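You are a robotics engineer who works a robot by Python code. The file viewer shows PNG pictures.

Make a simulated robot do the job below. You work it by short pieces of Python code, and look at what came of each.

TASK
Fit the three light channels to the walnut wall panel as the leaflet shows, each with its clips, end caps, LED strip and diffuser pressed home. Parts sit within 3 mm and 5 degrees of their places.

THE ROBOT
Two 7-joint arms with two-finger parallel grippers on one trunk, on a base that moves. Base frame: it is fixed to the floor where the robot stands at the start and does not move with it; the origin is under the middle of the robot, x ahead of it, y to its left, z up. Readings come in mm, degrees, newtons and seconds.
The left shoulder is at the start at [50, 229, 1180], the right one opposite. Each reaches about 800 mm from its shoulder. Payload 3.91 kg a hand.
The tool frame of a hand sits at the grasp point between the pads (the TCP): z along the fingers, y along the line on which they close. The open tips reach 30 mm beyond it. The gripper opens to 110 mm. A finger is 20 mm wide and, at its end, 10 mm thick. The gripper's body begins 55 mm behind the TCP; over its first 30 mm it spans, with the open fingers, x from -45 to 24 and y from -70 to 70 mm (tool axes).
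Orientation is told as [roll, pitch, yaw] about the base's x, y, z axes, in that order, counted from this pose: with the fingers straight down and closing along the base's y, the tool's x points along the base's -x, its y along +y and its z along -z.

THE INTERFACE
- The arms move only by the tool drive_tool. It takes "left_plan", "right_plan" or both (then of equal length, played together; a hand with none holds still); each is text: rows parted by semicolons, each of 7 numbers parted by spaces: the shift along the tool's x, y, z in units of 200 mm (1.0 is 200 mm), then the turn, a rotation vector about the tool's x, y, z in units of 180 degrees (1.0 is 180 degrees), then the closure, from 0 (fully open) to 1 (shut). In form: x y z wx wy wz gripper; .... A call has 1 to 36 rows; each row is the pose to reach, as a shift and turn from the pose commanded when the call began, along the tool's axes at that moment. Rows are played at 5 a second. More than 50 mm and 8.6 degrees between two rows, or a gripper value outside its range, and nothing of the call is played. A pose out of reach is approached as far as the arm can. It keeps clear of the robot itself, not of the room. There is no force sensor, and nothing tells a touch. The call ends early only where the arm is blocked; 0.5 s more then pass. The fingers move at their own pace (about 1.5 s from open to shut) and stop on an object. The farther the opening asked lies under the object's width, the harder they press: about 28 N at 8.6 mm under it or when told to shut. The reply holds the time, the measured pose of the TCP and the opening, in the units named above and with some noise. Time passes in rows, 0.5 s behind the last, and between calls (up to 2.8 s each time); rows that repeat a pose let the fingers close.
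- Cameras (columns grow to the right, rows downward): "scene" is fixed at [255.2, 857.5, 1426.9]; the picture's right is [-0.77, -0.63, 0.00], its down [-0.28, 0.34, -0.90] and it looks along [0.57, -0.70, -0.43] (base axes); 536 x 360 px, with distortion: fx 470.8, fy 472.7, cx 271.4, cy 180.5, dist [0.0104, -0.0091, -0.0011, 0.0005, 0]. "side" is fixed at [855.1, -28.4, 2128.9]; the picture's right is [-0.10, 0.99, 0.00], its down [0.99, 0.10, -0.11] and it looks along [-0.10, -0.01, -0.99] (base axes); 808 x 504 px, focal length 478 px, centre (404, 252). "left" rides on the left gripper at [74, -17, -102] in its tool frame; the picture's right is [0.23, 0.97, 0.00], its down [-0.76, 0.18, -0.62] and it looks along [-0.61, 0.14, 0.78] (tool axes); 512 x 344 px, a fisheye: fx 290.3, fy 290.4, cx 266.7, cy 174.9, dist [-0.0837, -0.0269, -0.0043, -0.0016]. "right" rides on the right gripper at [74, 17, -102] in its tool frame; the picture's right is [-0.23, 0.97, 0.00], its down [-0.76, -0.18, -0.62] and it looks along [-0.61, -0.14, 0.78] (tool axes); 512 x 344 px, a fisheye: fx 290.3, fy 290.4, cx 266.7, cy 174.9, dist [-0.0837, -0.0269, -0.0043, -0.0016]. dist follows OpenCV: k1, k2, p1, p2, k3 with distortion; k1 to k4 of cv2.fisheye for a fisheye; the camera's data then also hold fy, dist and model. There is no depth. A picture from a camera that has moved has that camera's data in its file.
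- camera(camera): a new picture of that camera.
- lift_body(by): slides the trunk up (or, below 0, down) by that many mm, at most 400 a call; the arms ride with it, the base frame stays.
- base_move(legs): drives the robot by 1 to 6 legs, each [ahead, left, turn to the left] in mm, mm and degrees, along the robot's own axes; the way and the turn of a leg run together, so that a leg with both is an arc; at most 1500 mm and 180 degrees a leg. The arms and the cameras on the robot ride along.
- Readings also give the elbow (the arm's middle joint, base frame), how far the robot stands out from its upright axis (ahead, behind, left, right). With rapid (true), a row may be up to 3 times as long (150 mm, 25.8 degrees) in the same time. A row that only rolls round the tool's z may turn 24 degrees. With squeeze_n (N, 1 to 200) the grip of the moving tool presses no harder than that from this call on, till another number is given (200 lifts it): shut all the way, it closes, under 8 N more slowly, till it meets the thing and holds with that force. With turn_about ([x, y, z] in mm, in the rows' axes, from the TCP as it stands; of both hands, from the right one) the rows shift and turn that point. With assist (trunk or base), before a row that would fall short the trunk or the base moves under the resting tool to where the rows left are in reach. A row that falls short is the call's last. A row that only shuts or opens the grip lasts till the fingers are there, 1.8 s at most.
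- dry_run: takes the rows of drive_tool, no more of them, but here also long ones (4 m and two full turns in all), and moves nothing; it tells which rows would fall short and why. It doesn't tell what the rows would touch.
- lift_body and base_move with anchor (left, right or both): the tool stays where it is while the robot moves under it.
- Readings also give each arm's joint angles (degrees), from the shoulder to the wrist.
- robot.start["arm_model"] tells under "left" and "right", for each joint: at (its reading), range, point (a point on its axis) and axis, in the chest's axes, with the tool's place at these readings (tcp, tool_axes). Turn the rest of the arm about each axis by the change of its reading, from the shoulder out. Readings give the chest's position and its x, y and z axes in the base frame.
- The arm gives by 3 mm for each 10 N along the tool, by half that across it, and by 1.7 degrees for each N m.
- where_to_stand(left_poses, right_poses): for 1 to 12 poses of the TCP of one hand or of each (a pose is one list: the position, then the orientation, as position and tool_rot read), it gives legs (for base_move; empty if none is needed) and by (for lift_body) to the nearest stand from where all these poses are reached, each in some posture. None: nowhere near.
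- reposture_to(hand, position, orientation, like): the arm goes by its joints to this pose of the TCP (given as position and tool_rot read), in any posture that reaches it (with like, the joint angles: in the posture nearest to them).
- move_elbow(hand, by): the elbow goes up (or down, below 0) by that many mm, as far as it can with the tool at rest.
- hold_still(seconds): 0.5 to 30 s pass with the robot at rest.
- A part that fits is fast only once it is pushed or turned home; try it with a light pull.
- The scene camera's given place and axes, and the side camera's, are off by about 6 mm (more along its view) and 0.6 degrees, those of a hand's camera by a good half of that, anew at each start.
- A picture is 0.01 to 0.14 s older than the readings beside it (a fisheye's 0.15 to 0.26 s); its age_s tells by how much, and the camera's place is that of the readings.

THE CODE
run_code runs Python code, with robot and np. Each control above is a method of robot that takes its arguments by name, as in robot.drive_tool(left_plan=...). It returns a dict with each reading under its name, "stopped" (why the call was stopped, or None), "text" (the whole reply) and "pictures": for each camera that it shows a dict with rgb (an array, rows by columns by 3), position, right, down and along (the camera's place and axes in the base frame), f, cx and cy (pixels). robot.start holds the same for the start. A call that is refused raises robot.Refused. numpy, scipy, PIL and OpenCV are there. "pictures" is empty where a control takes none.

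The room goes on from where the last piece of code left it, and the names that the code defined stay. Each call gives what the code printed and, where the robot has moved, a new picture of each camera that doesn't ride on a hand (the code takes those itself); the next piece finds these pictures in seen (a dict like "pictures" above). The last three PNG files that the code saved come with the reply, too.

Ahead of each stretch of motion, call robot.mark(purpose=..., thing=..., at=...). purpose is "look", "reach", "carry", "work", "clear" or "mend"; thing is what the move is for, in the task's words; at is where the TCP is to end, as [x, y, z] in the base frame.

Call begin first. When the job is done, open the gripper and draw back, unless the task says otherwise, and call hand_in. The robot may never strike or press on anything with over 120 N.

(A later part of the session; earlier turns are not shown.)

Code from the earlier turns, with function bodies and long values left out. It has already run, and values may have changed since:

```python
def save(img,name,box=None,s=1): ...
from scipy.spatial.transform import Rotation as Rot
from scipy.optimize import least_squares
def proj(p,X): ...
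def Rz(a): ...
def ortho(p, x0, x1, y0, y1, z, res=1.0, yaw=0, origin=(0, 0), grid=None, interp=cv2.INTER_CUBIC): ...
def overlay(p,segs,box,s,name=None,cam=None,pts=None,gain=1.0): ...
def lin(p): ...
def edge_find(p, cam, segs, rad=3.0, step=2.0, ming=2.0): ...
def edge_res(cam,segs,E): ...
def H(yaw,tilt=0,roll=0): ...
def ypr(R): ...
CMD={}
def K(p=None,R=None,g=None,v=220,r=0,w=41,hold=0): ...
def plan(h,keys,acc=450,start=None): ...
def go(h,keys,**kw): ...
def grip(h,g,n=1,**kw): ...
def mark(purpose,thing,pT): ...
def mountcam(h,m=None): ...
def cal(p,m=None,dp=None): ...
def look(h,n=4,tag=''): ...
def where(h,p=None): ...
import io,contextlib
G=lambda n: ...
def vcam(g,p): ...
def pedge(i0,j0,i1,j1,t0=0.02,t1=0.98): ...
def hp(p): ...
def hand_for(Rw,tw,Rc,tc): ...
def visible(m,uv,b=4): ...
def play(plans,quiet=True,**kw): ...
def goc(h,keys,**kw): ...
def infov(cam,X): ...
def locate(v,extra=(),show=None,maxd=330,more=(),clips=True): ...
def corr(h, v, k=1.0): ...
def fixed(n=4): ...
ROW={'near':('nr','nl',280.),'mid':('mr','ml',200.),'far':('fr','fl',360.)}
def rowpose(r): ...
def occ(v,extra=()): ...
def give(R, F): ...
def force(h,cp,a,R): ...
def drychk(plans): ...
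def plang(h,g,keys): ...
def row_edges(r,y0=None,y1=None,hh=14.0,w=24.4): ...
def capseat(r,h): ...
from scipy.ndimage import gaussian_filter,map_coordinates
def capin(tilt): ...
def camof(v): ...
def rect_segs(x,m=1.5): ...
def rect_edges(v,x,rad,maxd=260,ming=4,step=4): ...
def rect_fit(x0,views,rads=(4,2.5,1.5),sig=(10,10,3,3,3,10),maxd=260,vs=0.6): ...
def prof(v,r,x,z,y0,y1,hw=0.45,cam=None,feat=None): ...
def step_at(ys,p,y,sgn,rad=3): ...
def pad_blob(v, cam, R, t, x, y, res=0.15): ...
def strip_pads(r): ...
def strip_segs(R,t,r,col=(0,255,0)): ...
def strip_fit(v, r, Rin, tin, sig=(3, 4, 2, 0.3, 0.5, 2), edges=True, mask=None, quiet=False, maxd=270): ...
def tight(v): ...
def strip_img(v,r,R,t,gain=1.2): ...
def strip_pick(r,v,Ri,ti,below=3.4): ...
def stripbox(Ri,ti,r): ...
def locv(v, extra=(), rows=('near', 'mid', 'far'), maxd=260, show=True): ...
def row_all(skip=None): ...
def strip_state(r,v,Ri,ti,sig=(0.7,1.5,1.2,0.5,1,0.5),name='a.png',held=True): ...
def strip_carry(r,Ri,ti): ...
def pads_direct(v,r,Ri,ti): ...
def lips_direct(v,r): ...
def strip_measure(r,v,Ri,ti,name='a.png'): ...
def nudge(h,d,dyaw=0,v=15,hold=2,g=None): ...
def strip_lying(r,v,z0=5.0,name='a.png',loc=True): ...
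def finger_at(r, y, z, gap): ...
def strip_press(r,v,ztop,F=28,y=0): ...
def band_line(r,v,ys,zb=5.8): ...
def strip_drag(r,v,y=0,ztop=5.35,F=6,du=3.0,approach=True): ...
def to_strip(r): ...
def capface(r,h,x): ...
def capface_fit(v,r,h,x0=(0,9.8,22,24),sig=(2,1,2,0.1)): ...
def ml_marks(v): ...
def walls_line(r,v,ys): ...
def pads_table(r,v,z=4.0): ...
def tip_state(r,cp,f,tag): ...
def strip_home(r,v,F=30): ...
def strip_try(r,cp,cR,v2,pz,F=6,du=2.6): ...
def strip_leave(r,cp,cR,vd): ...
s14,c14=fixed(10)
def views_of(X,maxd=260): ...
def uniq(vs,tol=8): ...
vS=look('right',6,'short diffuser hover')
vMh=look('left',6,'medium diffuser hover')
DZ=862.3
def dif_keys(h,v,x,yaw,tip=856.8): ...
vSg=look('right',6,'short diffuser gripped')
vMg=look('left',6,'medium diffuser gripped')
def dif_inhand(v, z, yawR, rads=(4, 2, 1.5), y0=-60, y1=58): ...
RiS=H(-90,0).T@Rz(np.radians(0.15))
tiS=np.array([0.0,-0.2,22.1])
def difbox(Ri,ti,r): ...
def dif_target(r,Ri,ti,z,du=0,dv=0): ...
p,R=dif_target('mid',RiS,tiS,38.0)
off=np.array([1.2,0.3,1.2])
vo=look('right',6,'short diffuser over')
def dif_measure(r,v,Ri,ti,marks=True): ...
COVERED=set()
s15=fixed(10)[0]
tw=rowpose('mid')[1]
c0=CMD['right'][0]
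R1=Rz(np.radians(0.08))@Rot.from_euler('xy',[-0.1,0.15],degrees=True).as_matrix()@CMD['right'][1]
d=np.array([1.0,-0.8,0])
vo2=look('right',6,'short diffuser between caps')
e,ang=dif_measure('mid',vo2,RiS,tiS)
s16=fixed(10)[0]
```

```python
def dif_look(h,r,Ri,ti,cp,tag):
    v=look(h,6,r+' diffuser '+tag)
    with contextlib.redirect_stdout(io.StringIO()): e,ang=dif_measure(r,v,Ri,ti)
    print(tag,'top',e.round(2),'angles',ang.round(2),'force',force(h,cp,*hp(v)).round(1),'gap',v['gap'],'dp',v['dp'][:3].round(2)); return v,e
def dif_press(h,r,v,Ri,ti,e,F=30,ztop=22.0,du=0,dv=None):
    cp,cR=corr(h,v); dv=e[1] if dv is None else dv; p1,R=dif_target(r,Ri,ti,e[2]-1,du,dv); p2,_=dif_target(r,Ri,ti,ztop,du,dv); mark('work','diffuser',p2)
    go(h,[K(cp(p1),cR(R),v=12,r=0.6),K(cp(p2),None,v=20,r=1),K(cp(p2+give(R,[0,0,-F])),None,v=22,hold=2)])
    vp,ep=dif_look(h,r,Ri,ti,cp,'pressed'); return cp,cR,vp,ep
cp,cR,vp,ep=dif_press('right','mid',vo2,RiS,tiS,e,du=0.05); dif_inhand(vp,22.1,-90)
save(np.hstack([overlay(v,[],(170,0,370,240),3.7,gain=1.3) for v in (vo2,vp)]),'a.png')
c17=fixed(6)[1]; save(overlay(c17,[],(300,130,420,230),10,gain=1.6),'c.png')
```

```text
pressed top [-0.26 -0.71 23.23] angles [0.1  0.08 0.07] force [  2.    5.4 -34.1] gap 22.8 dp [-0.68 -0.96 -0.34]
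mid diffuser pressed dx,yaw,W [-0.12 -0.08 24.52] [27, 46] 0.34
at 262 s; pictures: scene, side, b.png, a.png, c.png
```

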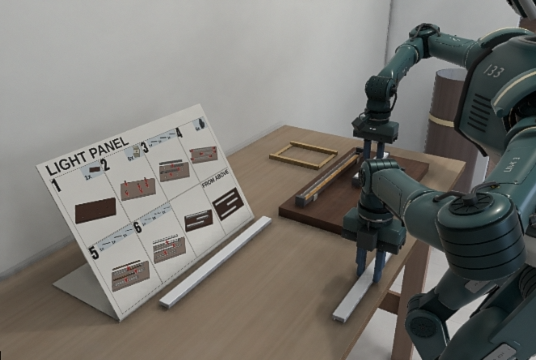

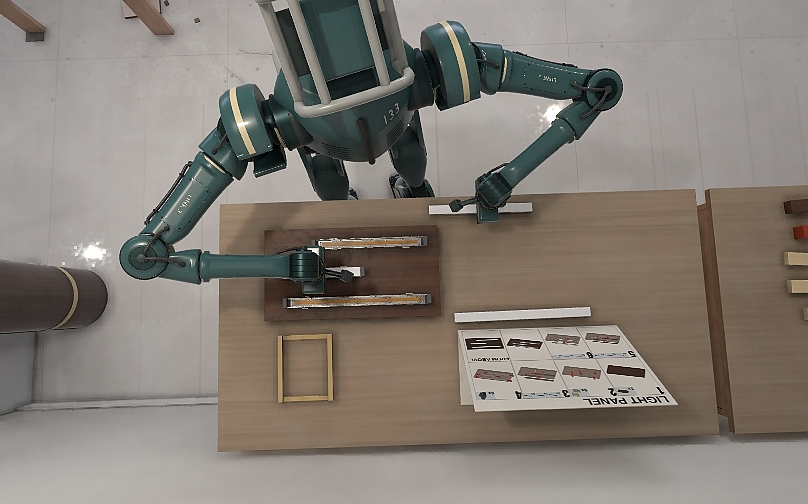

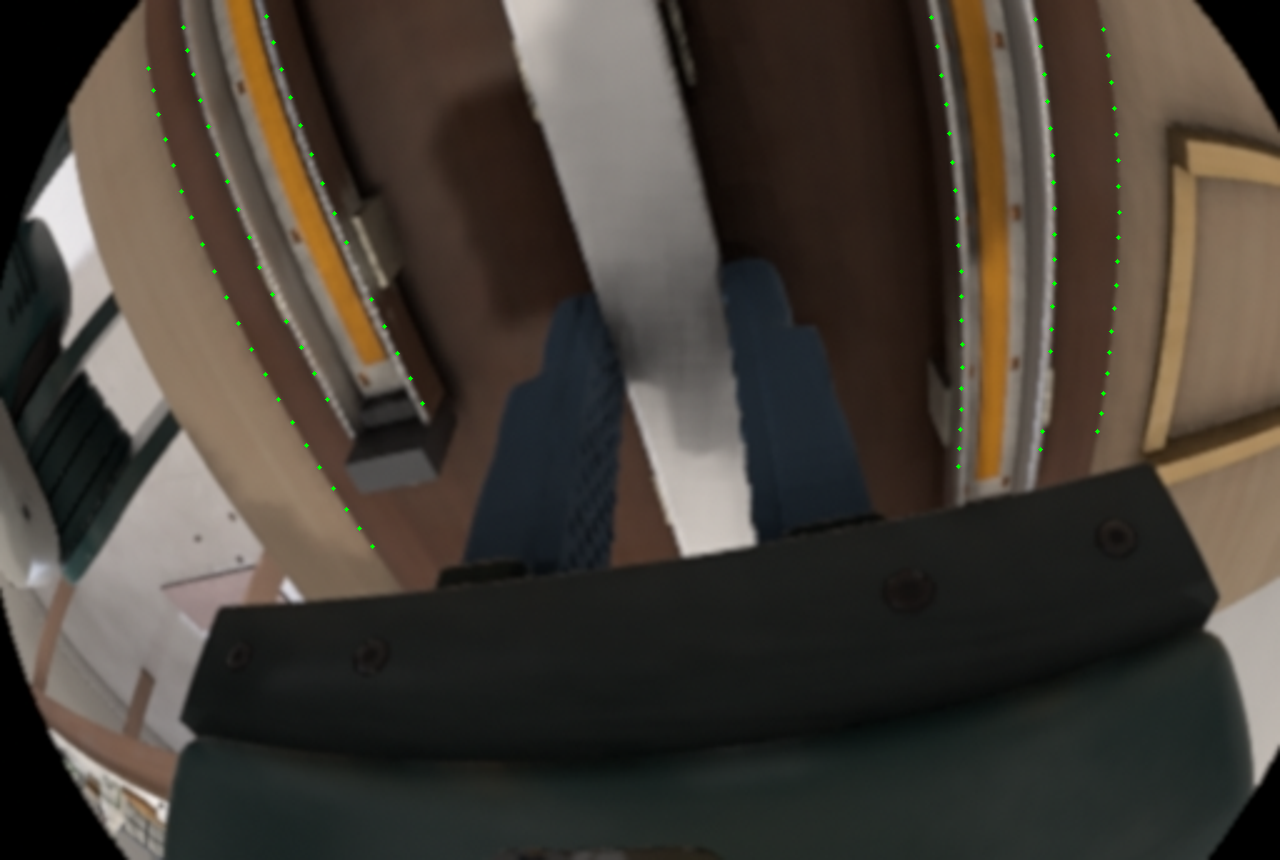

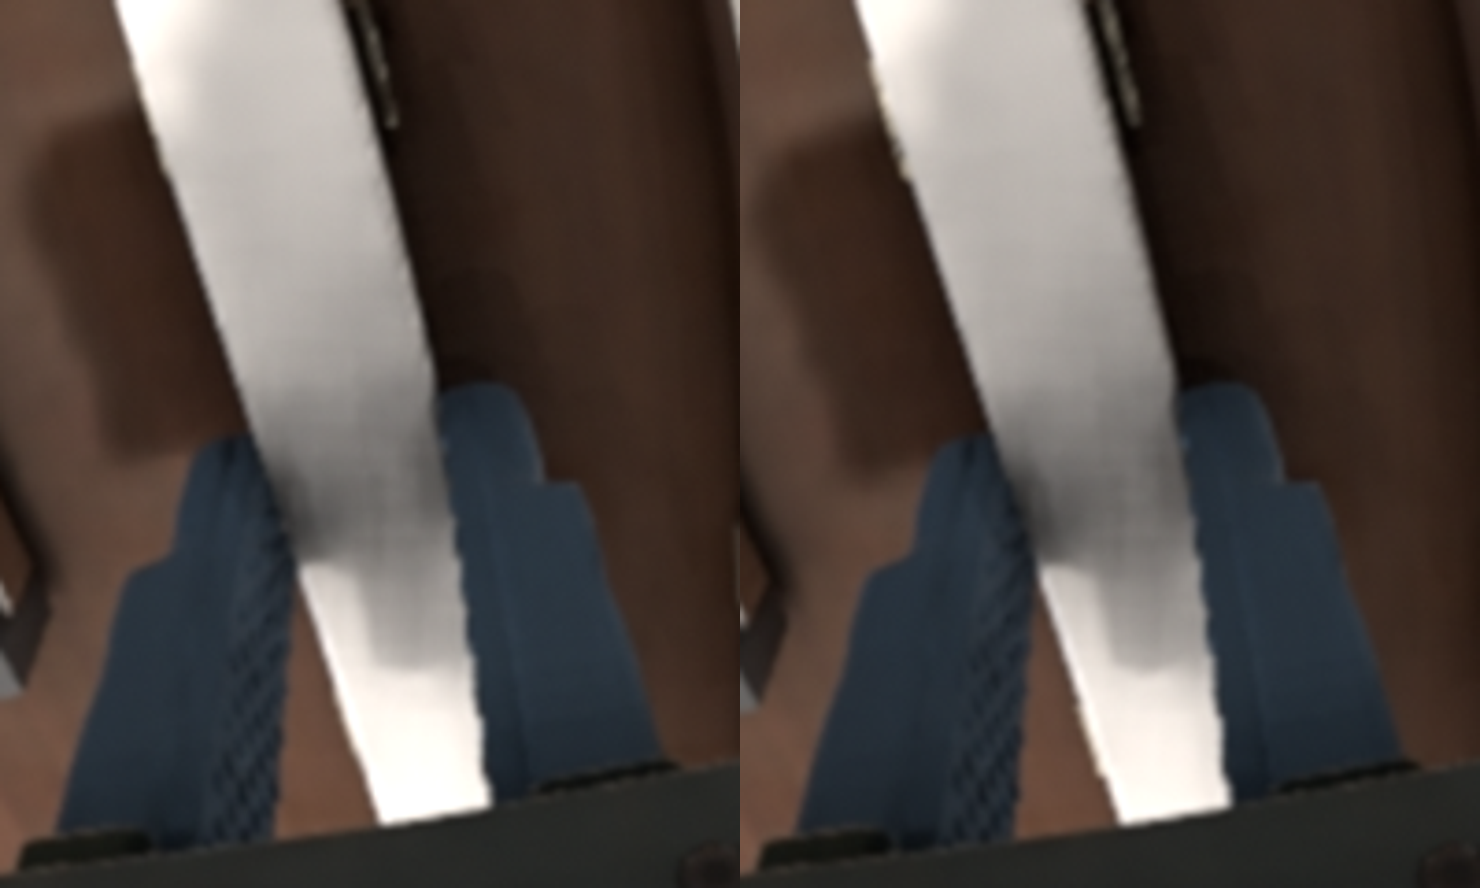

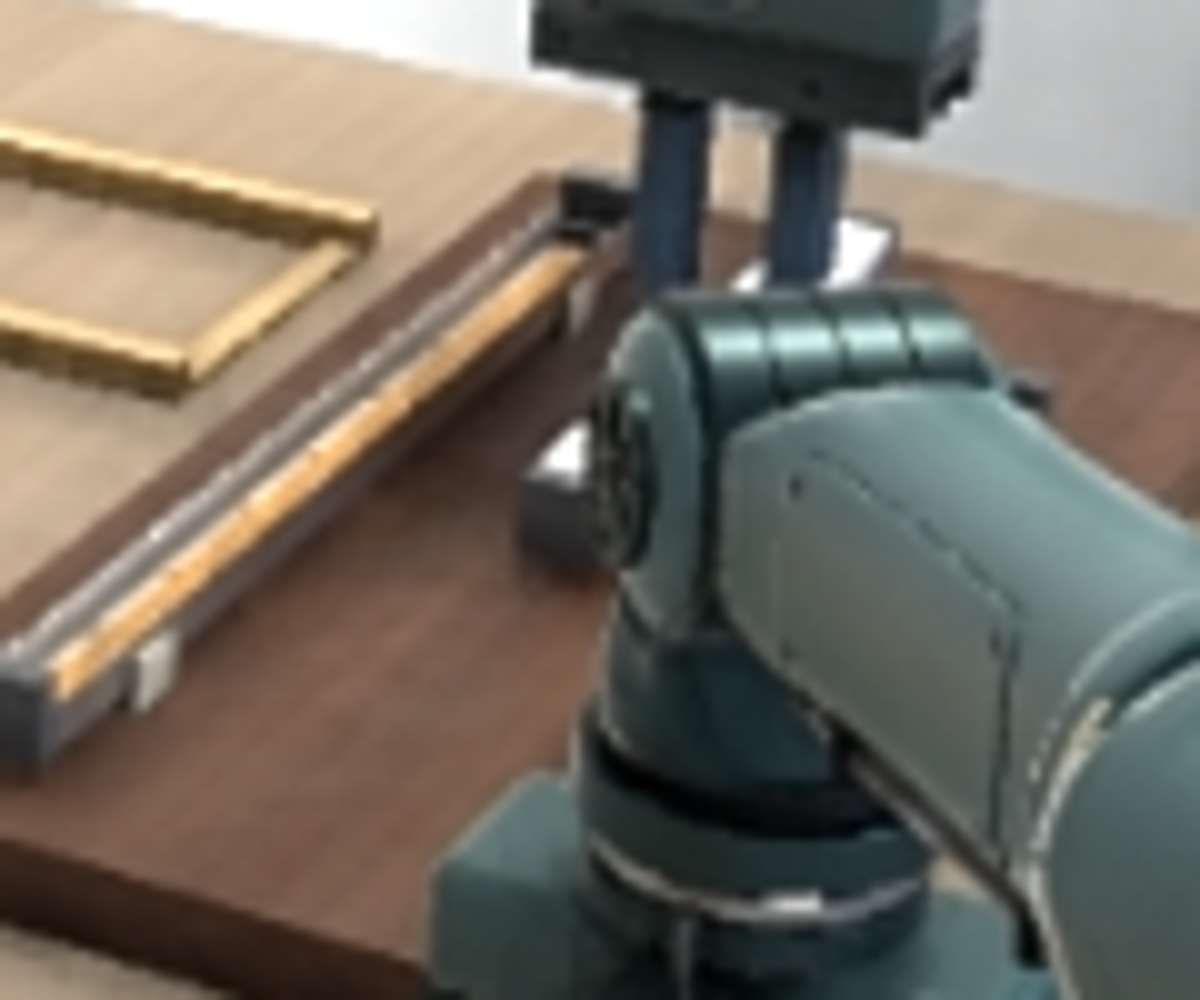

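```python
def dif_pull(h,r,Ri,ti,cp,vp,ep,F=6.5):
    a,R=hp(vp); go(h,[K(cp(a+give(R,[0,0,F])),None,v=28,hold=2)]); vq,eq=dif_look(h,r,Ri,ti,cp,'pulled'); print('rise',(eq-ep).round(2)); return vq,eq
vq,eq=dif_pull('right','mid',RiS,tiS,cp,vp,ep); dif_inhand(vq,22.1,-90)
```

```text
pulled top [-0.23 -0.75 23.21] angles [0.17 0.18 0.1 ] force [-0.5  0.4  6.6] gap 22.8 dp [-0.16 -0.79 -0.43]
rise [ 0.03 -0.04 -0.02]
mid diffuser pulled dx,yaw,W [-0.1  -0.04 24.56] [27, 48] 0.37
at 263 s; pictures: scene, side, b.png
```

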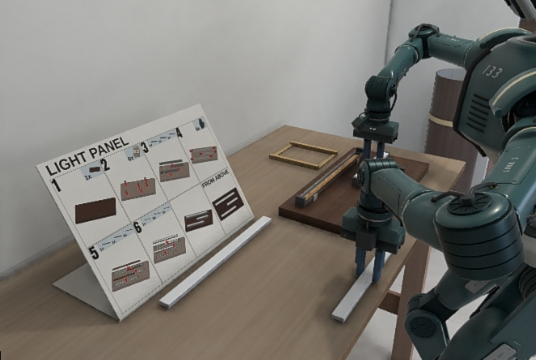

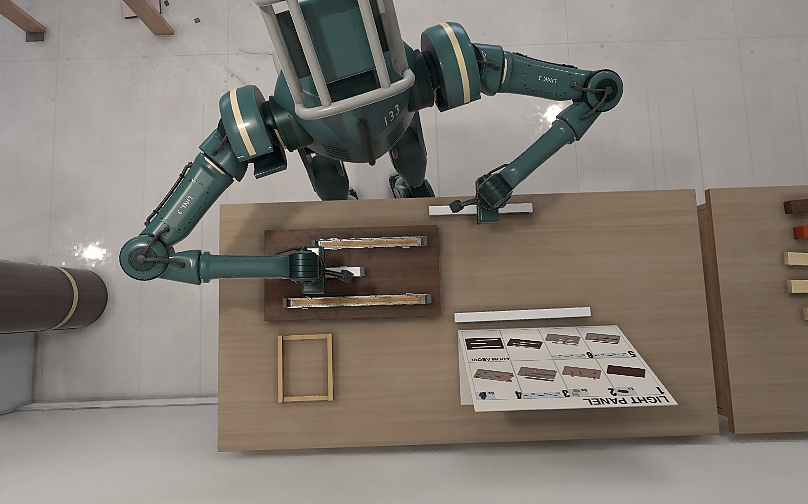

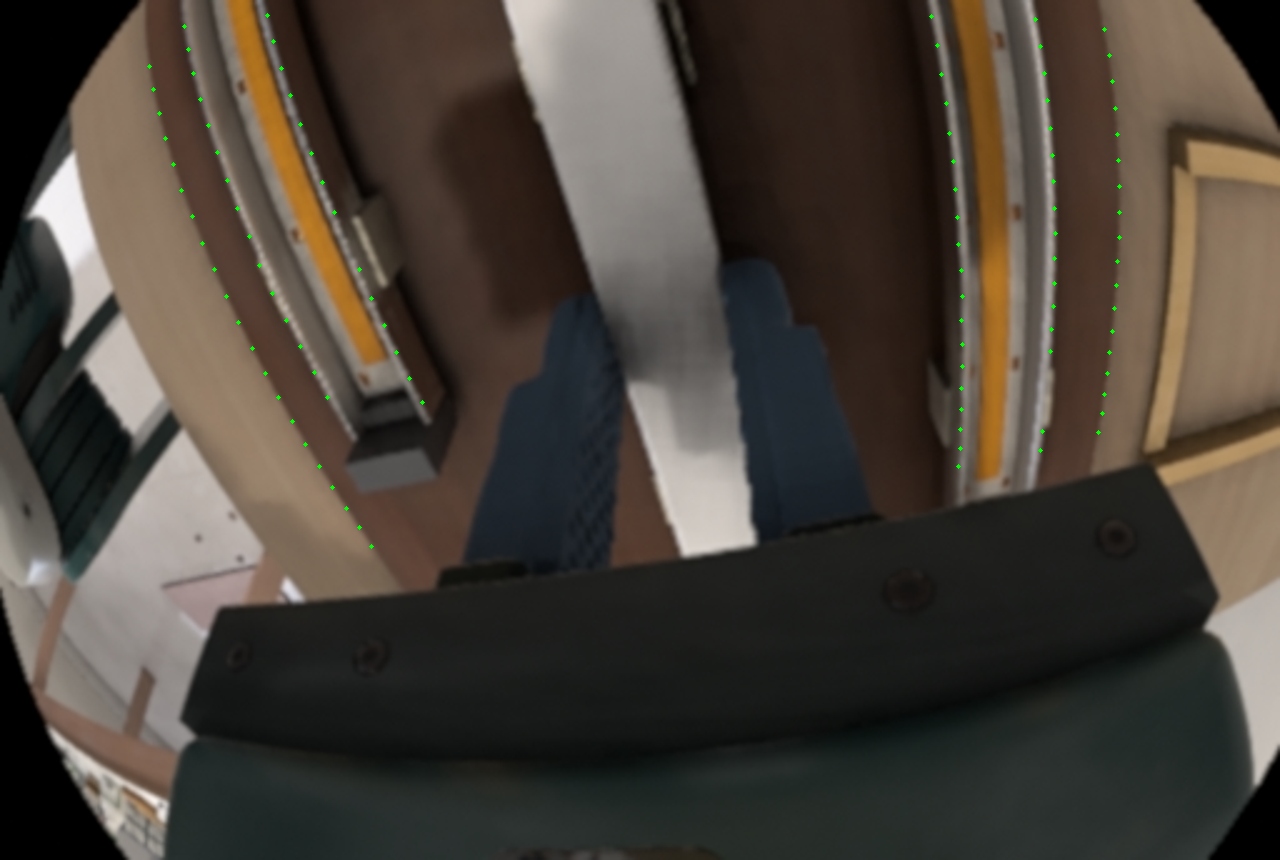

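```python
COVERED.add('mid')
cam=mountcam('right'); m=occ(dict(hand='right',gap=40)); R=H(-90.6,0)
pts={'near':capseat('near','right')[1]+[0,0,25],'far':capseat('far','right')[1]+[0,0,25]}
for p in ([757,-410,985],[757,-425,985],[757,-425,1000],[750,-415,1000],[745,-420,990],[757,-440,1000]):
    out=[]
    for k,X in pts.items():
        q=np.array([R.T@(X+[du,dv,0]-p) for du in (-14,14) for dv in (-12,12)]); uv=proj(cam,q); out.append((k,uv.mean(0).round(0).tolist(),bool(visible(m,uv).all() and uv.min()>3)))
    print(p,out)
```

```text
[757, -410, 985] [('near', [148.0, 64.0], True), ('far', [377.0, 111.0], False)]
[757, -425, 985] [('near', [142.0, 46.0], True), ('far', [375.0, 93.0], True)]
[757, -425, 1000] [('near', [150.0, 41.0], True), ('far', [369.0, 85.0], True)]
[750, -415, 1000] [('near', [162.0, 49.0], True), ('far', [378.0, 96.0], True)]
[745, -420, 990] [('near', [161.0, 44.0], True), ('far', [388.0, 94.0], True)]
[757, -440, 1000] [('near', [144.0, 24.0], False), ('far', [367.0, 67.0], True)]
at 263 s; pictures: none, as the robot has not moved
```

```python
RiM=H(90,0).T@Rz(np.radians(0.0)); tiM=np.array([-0.87,0.0,24.7]); tiM=tiM+RiM@[0.12,0,0]
p,R=dif_target('near',RiM,tiM,38.5); l0=CMD['left'][0]; c0=CMD['right'][0]; print(p,ypr(R))
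pr=np.array([756,-433,991.])
kr=[K(c0+[0,0,22],None,g=38,v=100,r=10),K(pr,H(-90.6,0),g=40,v=120)]
kl=[K(l0+[0,0,30],None,v=100,r=14),K(l0+[14,-30,68],None,v=180,r=25),K(p+[-4,16,13],R,v=220,r=12),K(p,R,v=80)]
o_r=plang('right',34,kr); o_l=plan('left',kl); n=len(o_l)+2; pl={'right':o_r+[o_r[-1]]*(n-len(o_r)),'left':o_l+[o_l[-1]]*2}; print(len(o_r),len(o_l)); drychk(pl)
mark('clear','diffuser',pr); grip('right',34.0)
mark('carry','diffuser',p); play(pl)
vo=look('left',6,'medium diffuser over'); where('left',vo); vW=look('right',6,'watch'); where('right',vW)
e,ang=dif_measure('near',vo,RiM,tiM); dif_inhand(vo,24.7,90)
save(overlay(vW,[],(0,0,512,344),2.6,gain=1.3),'a.png')
```

```text
[ 683.43 -226.5   942.26] [89.41 -0.    0.  ]
6 11
left at [ 683.77 -226.87  941.96] [89.34 -0.09 -0.08] | minus cmd [ 0.35 -0.37 -0.3 ] [-0.09 -0.08 -0.07] gap 22.8 q [  78.    3.  -90.  108. -102.   94.   -2.] elbow [ 657.   72. 1118.] chest z 1183.1 t 266.1
right at [ 755.21 -431.75  988.56] [-90.66   0.     0.15] | minus cmd [-0.79  1.25 -2.44] [-0.01 -0.15 -0.06] gap 39.3 q [ 103.   78. -106.  136.  -90.   86.  -15.] elbow [ 654. -714. 1196.] chest z 1183.1 t 266.1
dp90 [-0.61  0.01 -0.01 -0.02  0.01  0.01] +- [0.18 0.6  0.2  0.06 0.06 0.06]
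  pts [] edges [(4, 0.58, 0.13), (11, -0.11, 0.11), (11, 0.07, 0.5), (32, -0.08, 0.3)]
  lips dp90 [-0.61  0.01 -0.01 -0.02  0.01  0.01] +- [0.18 0.6  0.2  0.06 0.06 0.06] []
diffuser top in row frame [-0.23 -0.41 38.19] angles [-0.11 -0.07 -0.06] tips z 32.89
medium diffuser over dx,yaw,W [ 0.29 -0.02 24.1 ] [29, 51] 0.21
at 266 s; pictures: scene, side, b.png, a.png
```

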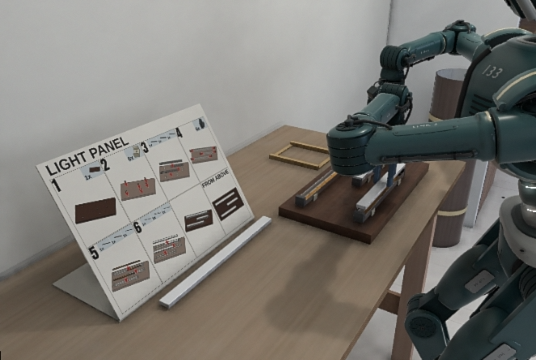

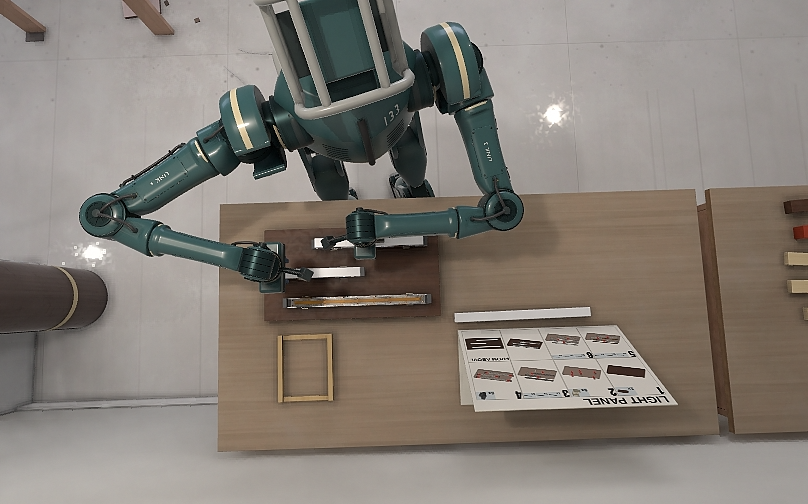

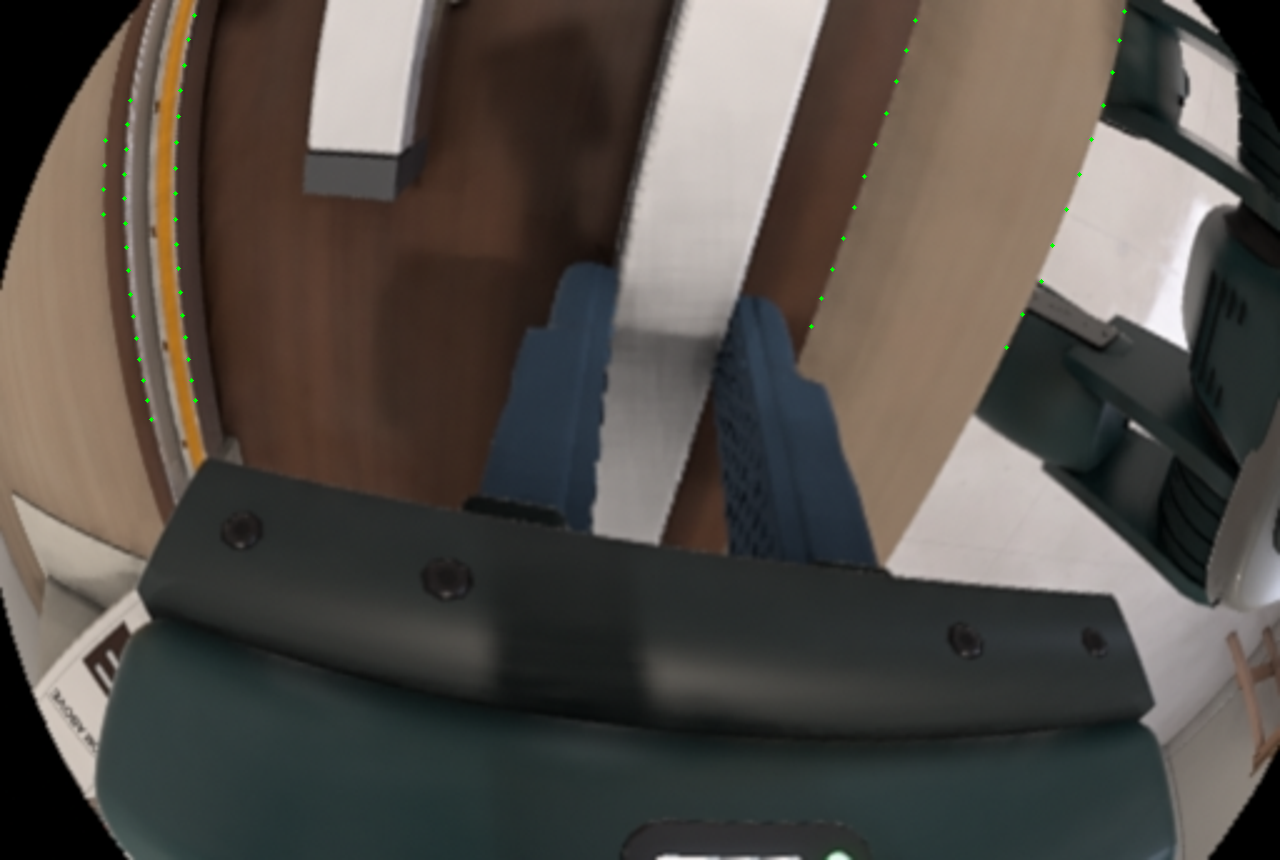

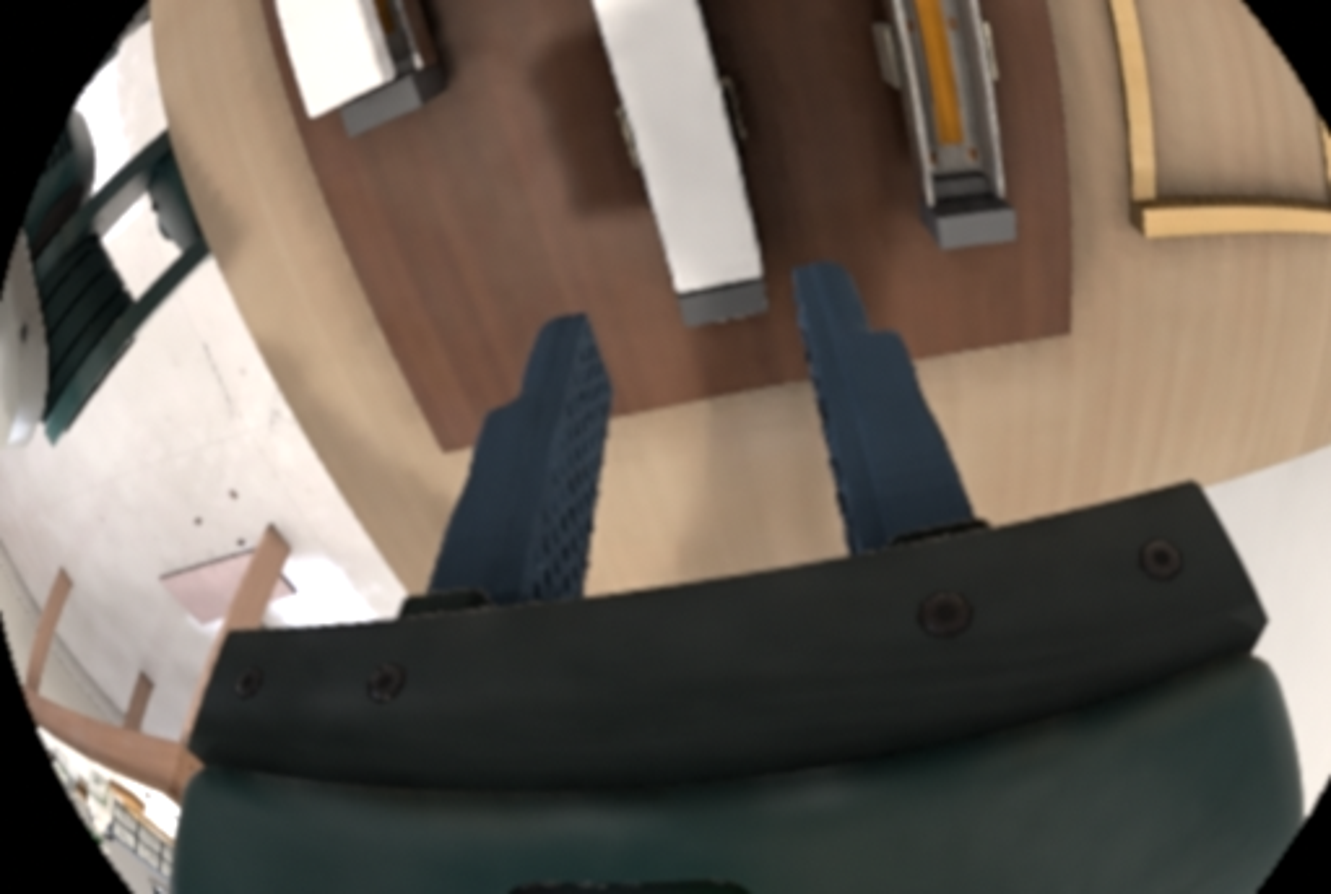

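```python
locate(vW,(),clips=False,more=[row_edges('far')],maxd=330); locv(vW,rows=('far',))
def end_prof(v,r,h,z,xc=0,hw=6,rng=(-14,8),gain=1.0):
    # brightness along the row across its end; d>0 is inward from the channel's end
    Rw,tw=capseat(r,h); cam=vcam(G,v); ds=np.arange(rng[0],rng[1],0.1); g=lin(v).astype(float).mean(2)
    return ds,np.mean([map_coordinates(g,proj(cam,np.stack([ds,np.full_like(ds,xc+x),np.full_like(ds,z)],1)@Rw.T+tw)[:,::-1].T,order=3,mode='nearest') for x in np.arange(-hw,hw+.1,1)],0)
def half(ds,p,d0,sgn,rad=2.5): return round(float(step_at(ds,p,d0,sgn,rad)[0]),2)
ims=[]
for v,r,h,z,zc in ((vW,'mid','right',23.0,23.0),(vo,'mid','left',23.0,23.0),(vW,'near','right',e[2]-0.2,23.0)):
    ds,p=end_prof(v,r,h,z); ds2,p2=end_prof(v,r,h,zc,xc=0 if r=='mid' else 0)
    print(v['tag'],r,h,'bar end',half(ds,p,0.6,1),'cap back',half(ds2,p2,-10,1 if p2[60]>p2[10] else -1), 'cam',(capseat(r,h)[0].T@(vcam(G,v)['position']-capseat(r,h)[1])).round(0)); print('   ',p[100:190:4].round(0))
    Rw,tw=capseat(r,h); yw=np.arctan2(Rw[1,0],Rw[0,0])
    ims.append(ortho(dict(vcam(G,v),flt=v['flt']*1.1),-18,18,-20,20,tw[2]+z,0.08,yaw=yw,origin=tw[:2],grid=5))
save(np.hstack(ims),'a.png')
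capface_fit(vW,'near','right',x0=(0,10,22.8,24),sig=(2,0.3,1,0.1)); capface_fit(vW,'far','right',x0=(0,10,22.8,24),sig=(2,0.3,1,0.1)); capface_fit(vW,'mid','right',x0=(0,10,22.8,24),sig=(2,0.3,1,0.1));capface_fit(vo,'mid','left',x0=(0,10,22.8,24),sig=(2,0.3,1,0.1))
```

```text
dp91 [-0.46 -0.49 -0.01 -0.02  0.01 -0.01] +- [0.21 0.34 0.26 0.06 0.05 0.06]
  pts [] edges [(11, -0.03, 0.17), (15, -0.01, 0.05), (12, -0.13, 0.17), (12, 0.03, 0.25), (11, -0.1, 0.4)]
  lips dp91 [-0.46 -0.43  0.   -0.02  0.01 -0.01] +- [0.21 0.23 0.25 0.06 0.05 0.06] [('fr', 1, -0.03, 18.3)]
watch mid right bar end 0.75 cap back -10.81 cam [ 91. -14. 210.]
    [ 61.  61.  62.  62.  61.  60.  56.  51.  46.  47.  58.  78. 101. 122. 139. 150. 155. 157. 158. 157. 157. 156. 156.]
medium diffuser over mid left bar end 2.31 cap back -8.85 cam [ 50. -59. 166.]
    [ 80.  80.  80.  80.  80.  80.  80.  80.  80.  81.  81.  77.  63.  45.  47.  82. 132. 173. 196. 204. 205. 204. 203.]
watch near right bar end 0.99 cap back -10.3 cam [  6. -89. 210.]
    [ 72.  72.  71.  71.  70.  69.  68.  66.  62.  59.  64.  82. 112. 143. 170. 187. 197. 201. 201. 201. 201. 201. 201.]
watch near right dx,T,H,W [ 0.69 11.   22.82 23.99] [(18, -0.07), (19, 0.03), (6, 0.04), (7, -0.02)]
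watch far right dx,T,H,W [-0.5  10.04 23.03 24.  ] [(18, -0.0), (18, 0.01), (6, 0.01), (6, 0.01)]
watch mid right dx,T,H,W [ 3.02 11.09 27.68 23.94] [(21, -0.03), (20, 0.06), (7, -0.18), (7, -0.76)]
medium diffuser over mid left dx,T,H,W [ 1.38  9.97 23.67 23.89] [(0, 0.0), (23, -0.0), (7, 0.13), (8, -0.2)]
at 266 s; pictures: a.png
```

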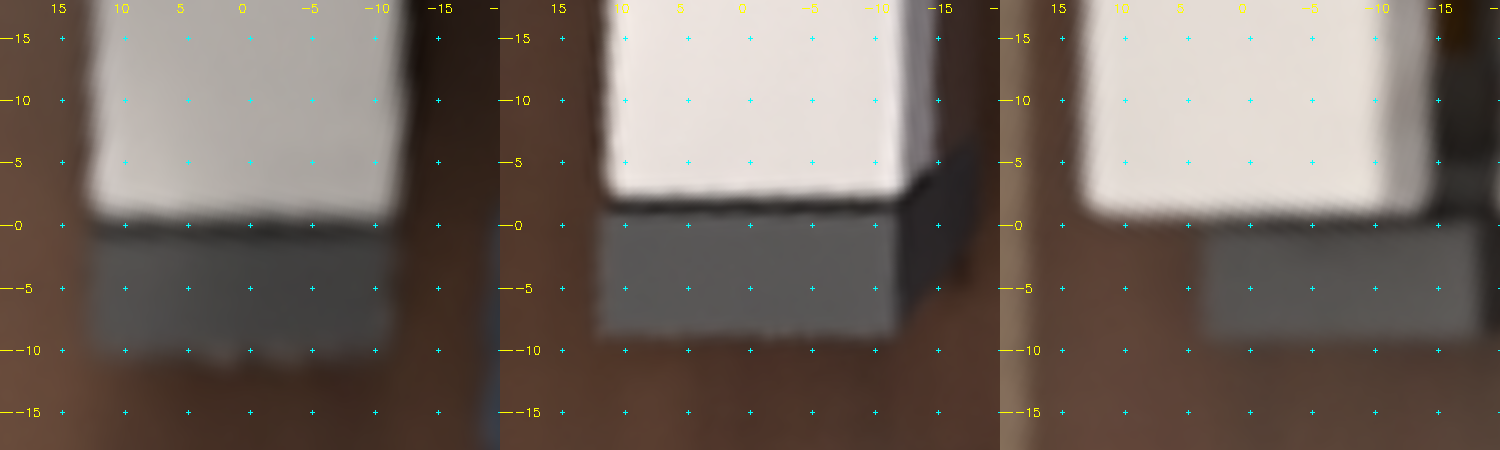

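```python
c0=CMD['left'][0]; R1=Rz(np.radians(0.14))@Rot.from_euler('xy',[0.1,0.05],degrees=True).as_matrix()@CMD['left'][1]; d=np.array([0.6,-0.1,0])
go('left',[K(c0+d+[0,0,-2.5],R1,v=15,r=1.5),K(c0+d+[0,0,27.8-e[2]],None,v=24,hold=2)])
vo2=look('left',6,'medium diffuser between caps'); where('left',vo2); e,ang=dif_measure('near',vo2,RiM,tiM); dif_inhand(vo2,24.7,90)
def watch(r,z,name='a.png'):
    w=look('right',6,'watch'); w['_hp']=vW['_hp']; w['dpn']=vW['dpn']; w['dp']=vW['dp']
    ds,p=end_prof(w,r,'right',z); ds2,p2=end_prof(w,r,'right',23.0); print('bar end',half(ds,p,0.8,1),'cap back',half(ds2,p2,-10,1 if p2[60]>p2[10] else -1))
    Rw,tw=capseat(r,'right'); yw=np.arctan2(Rw[1,0],Rw[0,0])
    save(np.hstack([ortho(dict(vcam(G,w),flt=w['flt']*1.1),-14,30,-22,22,tw[2]+zz,0.065,yaw=yw,origin=tw[:2],grid=5) for zz in (z,23.0)]),name); return w
w=watch('near',e[2])
```

```text
left at [ 683.39 -226.65  931.12] [89.3  -0.07  0.  ] | minus cmd [-0.64 -0.05 -0.76] [-0.17 -0.05 -0.25] gap 22.8 q [  77.    3.  -91.  108. -103.   93.   -3.] elbow [ 655.   72. 1113.] chest z 1183.1 t 267.2
dp92 [ 0.4  -0.   -0.16 -0.02 -0.02  0.02] +- [0.18 0.6  0.18 0.06 0.05 0.06]
  pts [] edges [(7, 0.55, 0.11), (11, -0.03, 0.13), (13, 0.11, 0.27), (32, -0.09, 0.37)]
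  lips dp92 [ 0.4  -0.   -0.16 -0.02 -0.02  0.02] +- [0.18 0.6  0.18 0.06 0.05 0.06] []
diffuser top in row frame [ 0.37 -0.19 27.2 ] angles [-0.09 -0.02 -0.09] tips z 21.9
medium diffuser between caps dx,yaw,W [ 0.28  0.01 24.12] [28, 51] 0.26
bar end -0.26 cap back -10.35
at 267 s; pictures: scene, side, b.png, a.png
```

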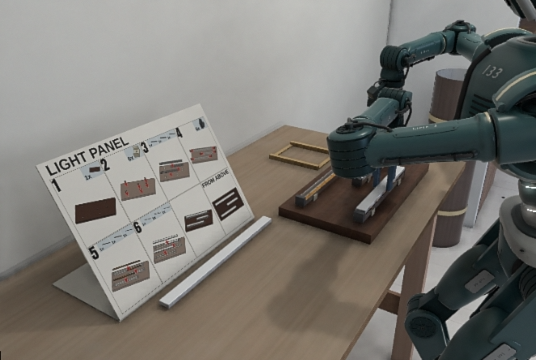

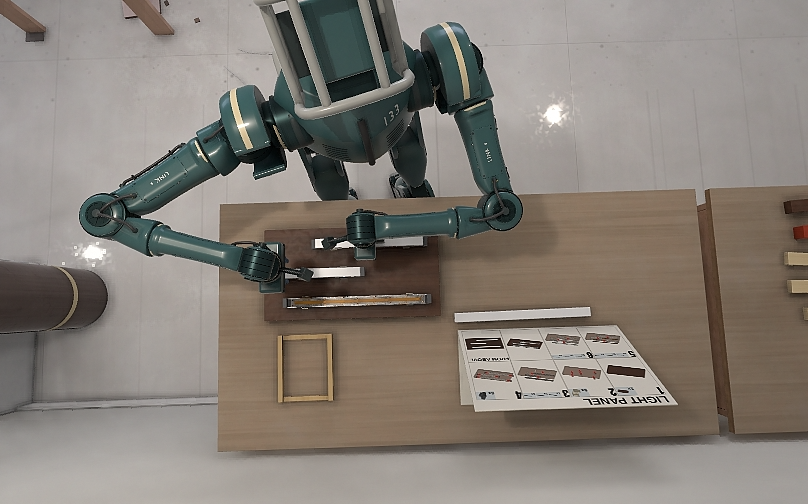

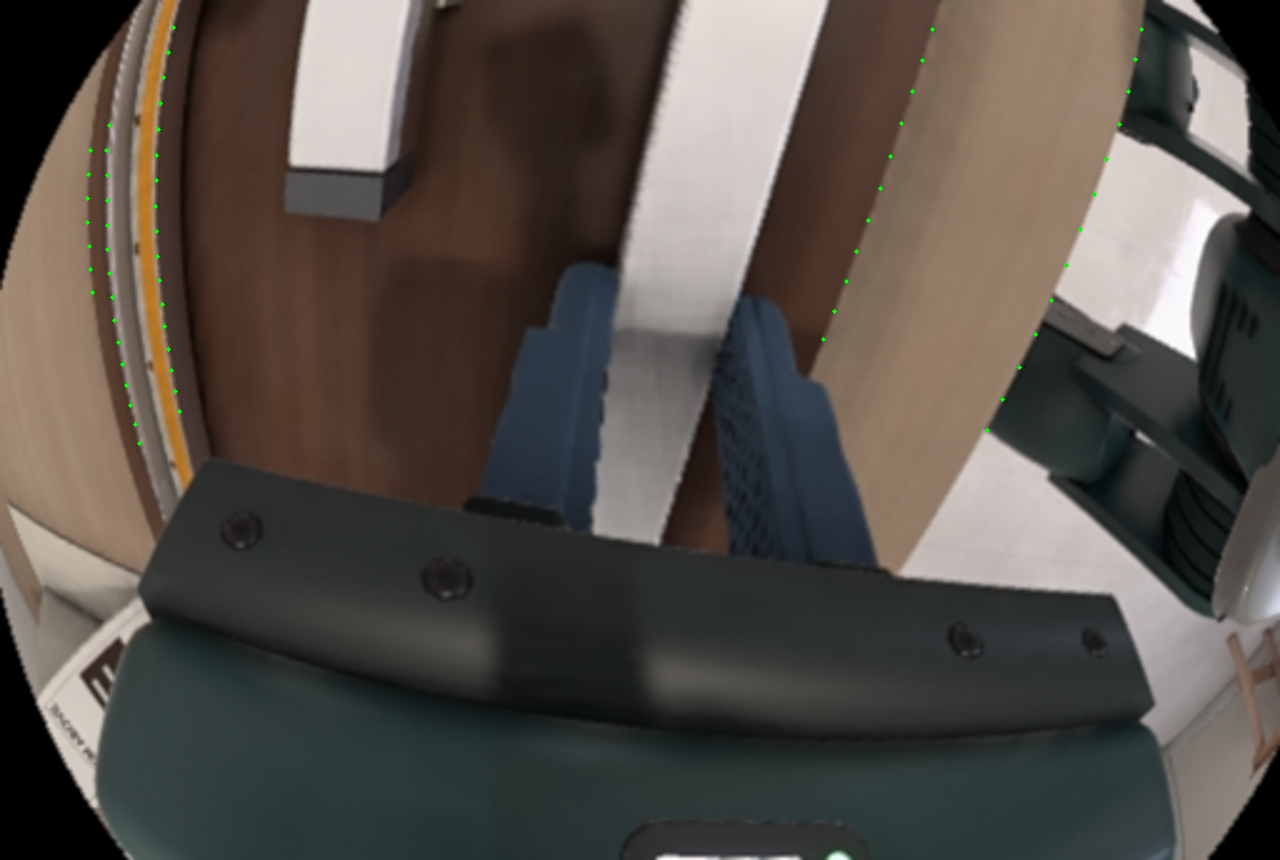

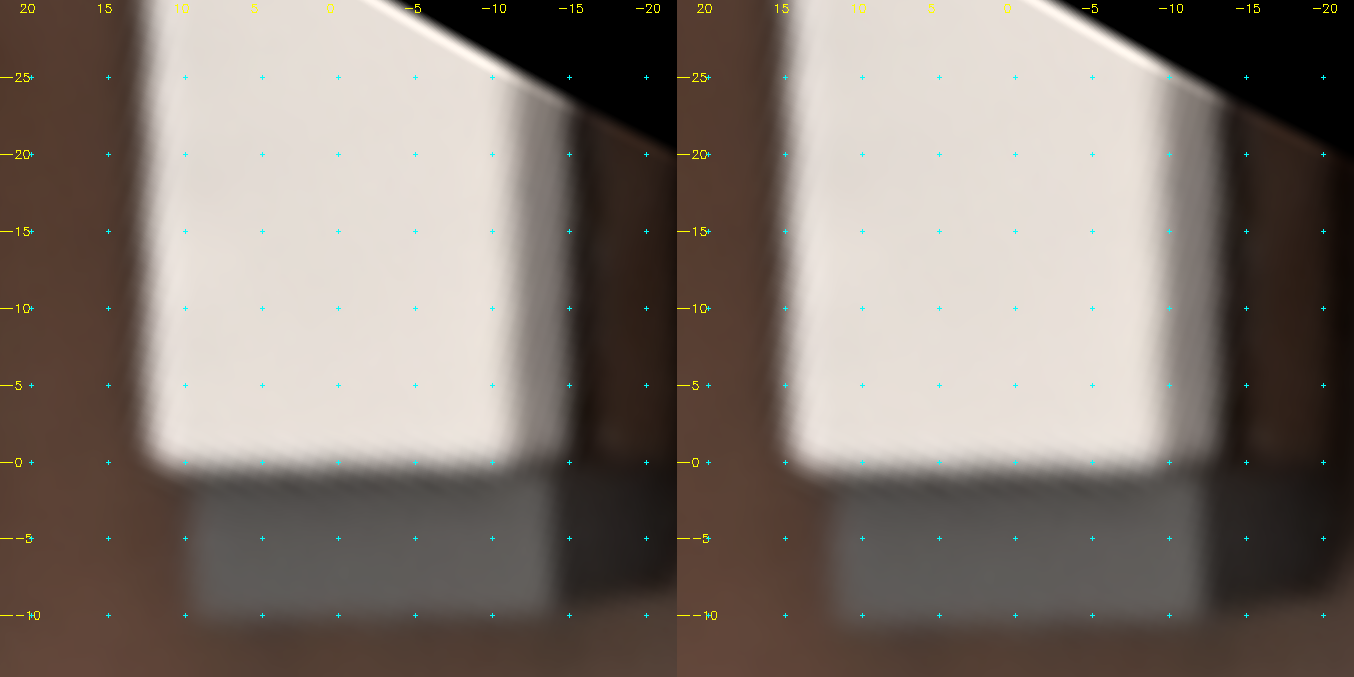

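```python
RiM2=RiM@Rz(np.radians(-0.12))
cp,cR,vp,ep=dif_press('left','near',vo2,RiM2,tiM,e,F=30,ztop=22.8,du=0.4,dv=e[1]+0.8); dif_inhand(vp,24.7,90)
w=watch('near',ep[2])
```

```text
pressed top [ 0.24 -0.74 22.54] angles [-0.02 -0.02  0.08] force [  1.2   8.9 -29.1] gap 22.8 dp [-0.92  0.01 -0.72]
near diffuser pressed dx,yaw,W [ 0.27 -0.   24.12] [28, 51] 0.21
bar end 0.57 cap back -10.26
at 269 s; pictures: scene, side, b.png, a.png
```

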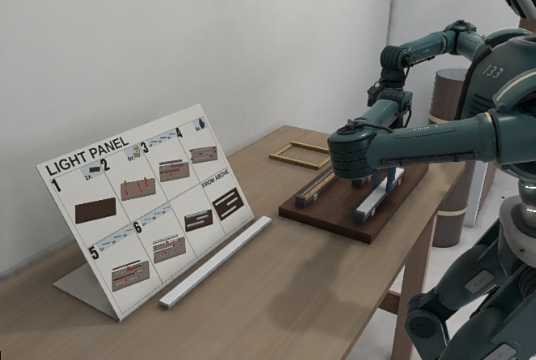

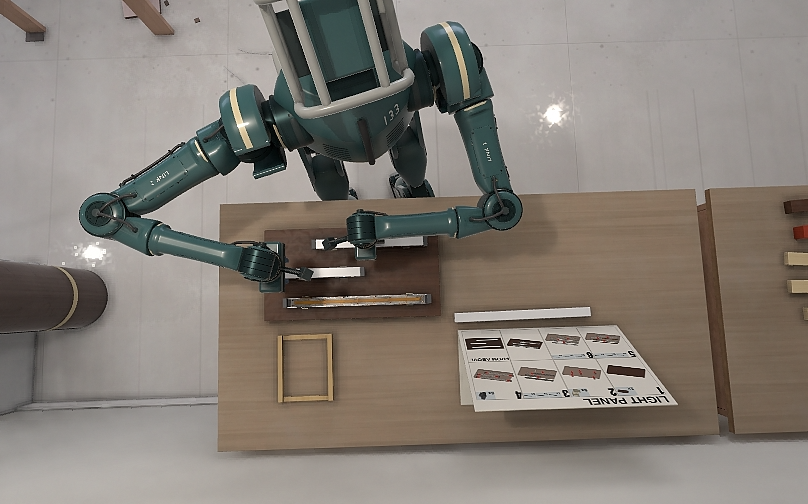

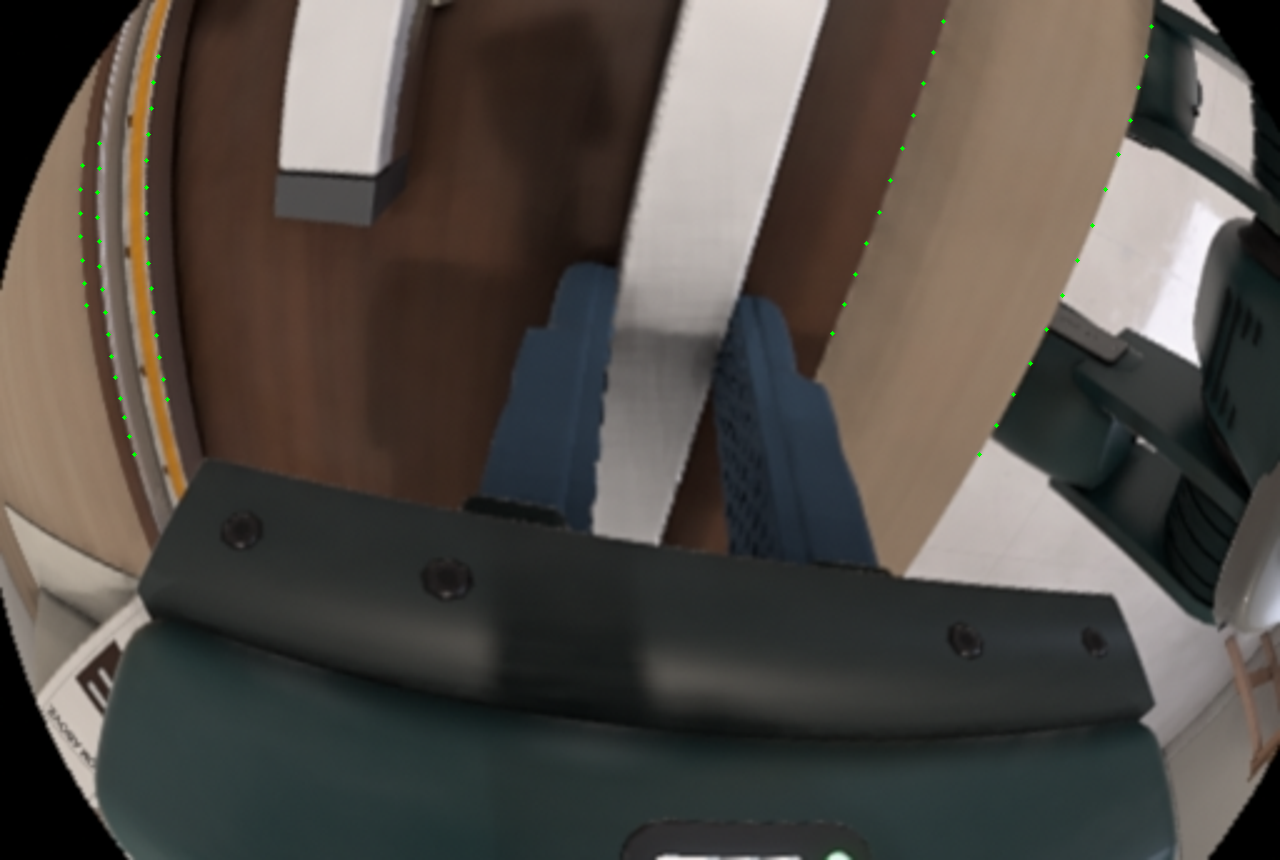

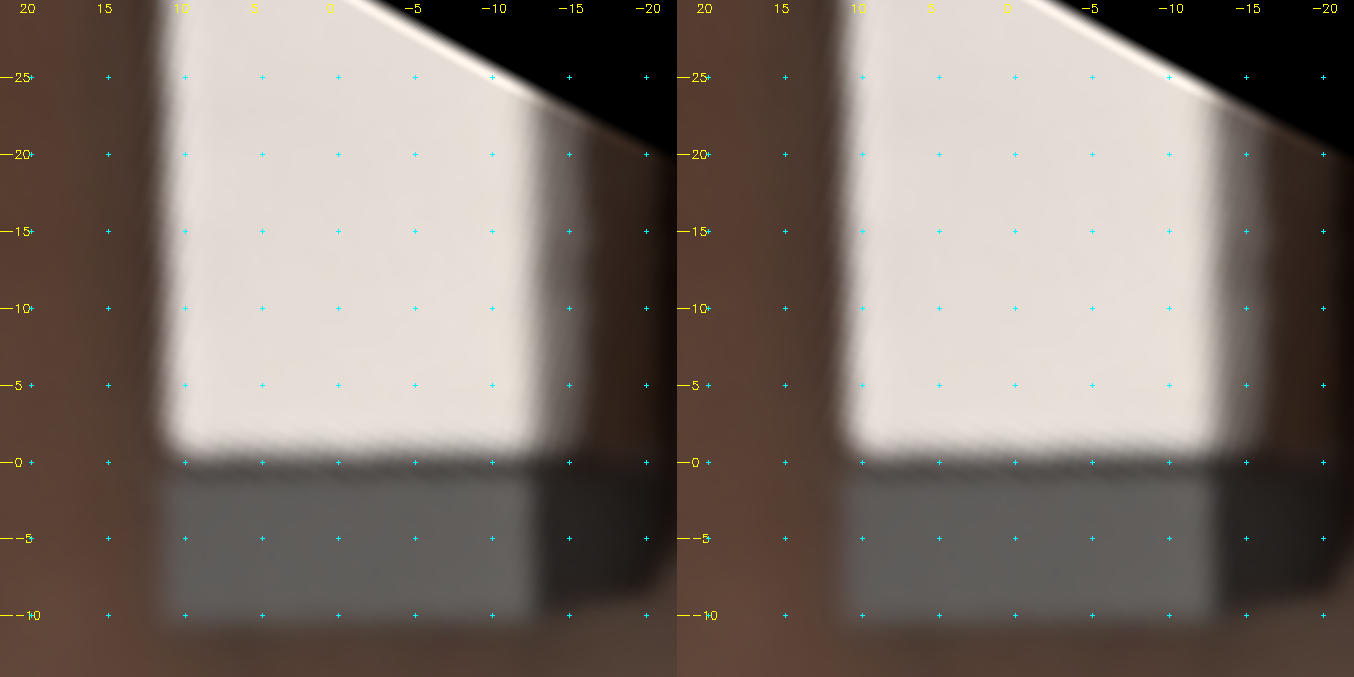

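```python
import inspect
vq,eq=dif_pull('left','near',RiM2,tiM,cp,vp,ep)
```

```text
pulled top [ 0.23 -0.51 22.57] angles [-0.    0.01  0.12] force [-0.  -1.4  6.4] gap 22.8 dp [-0.69  0.01 -0.71]
rise [-0.01  0.23  0.03]
at 270 s; pictures: scene, side, b.png
```

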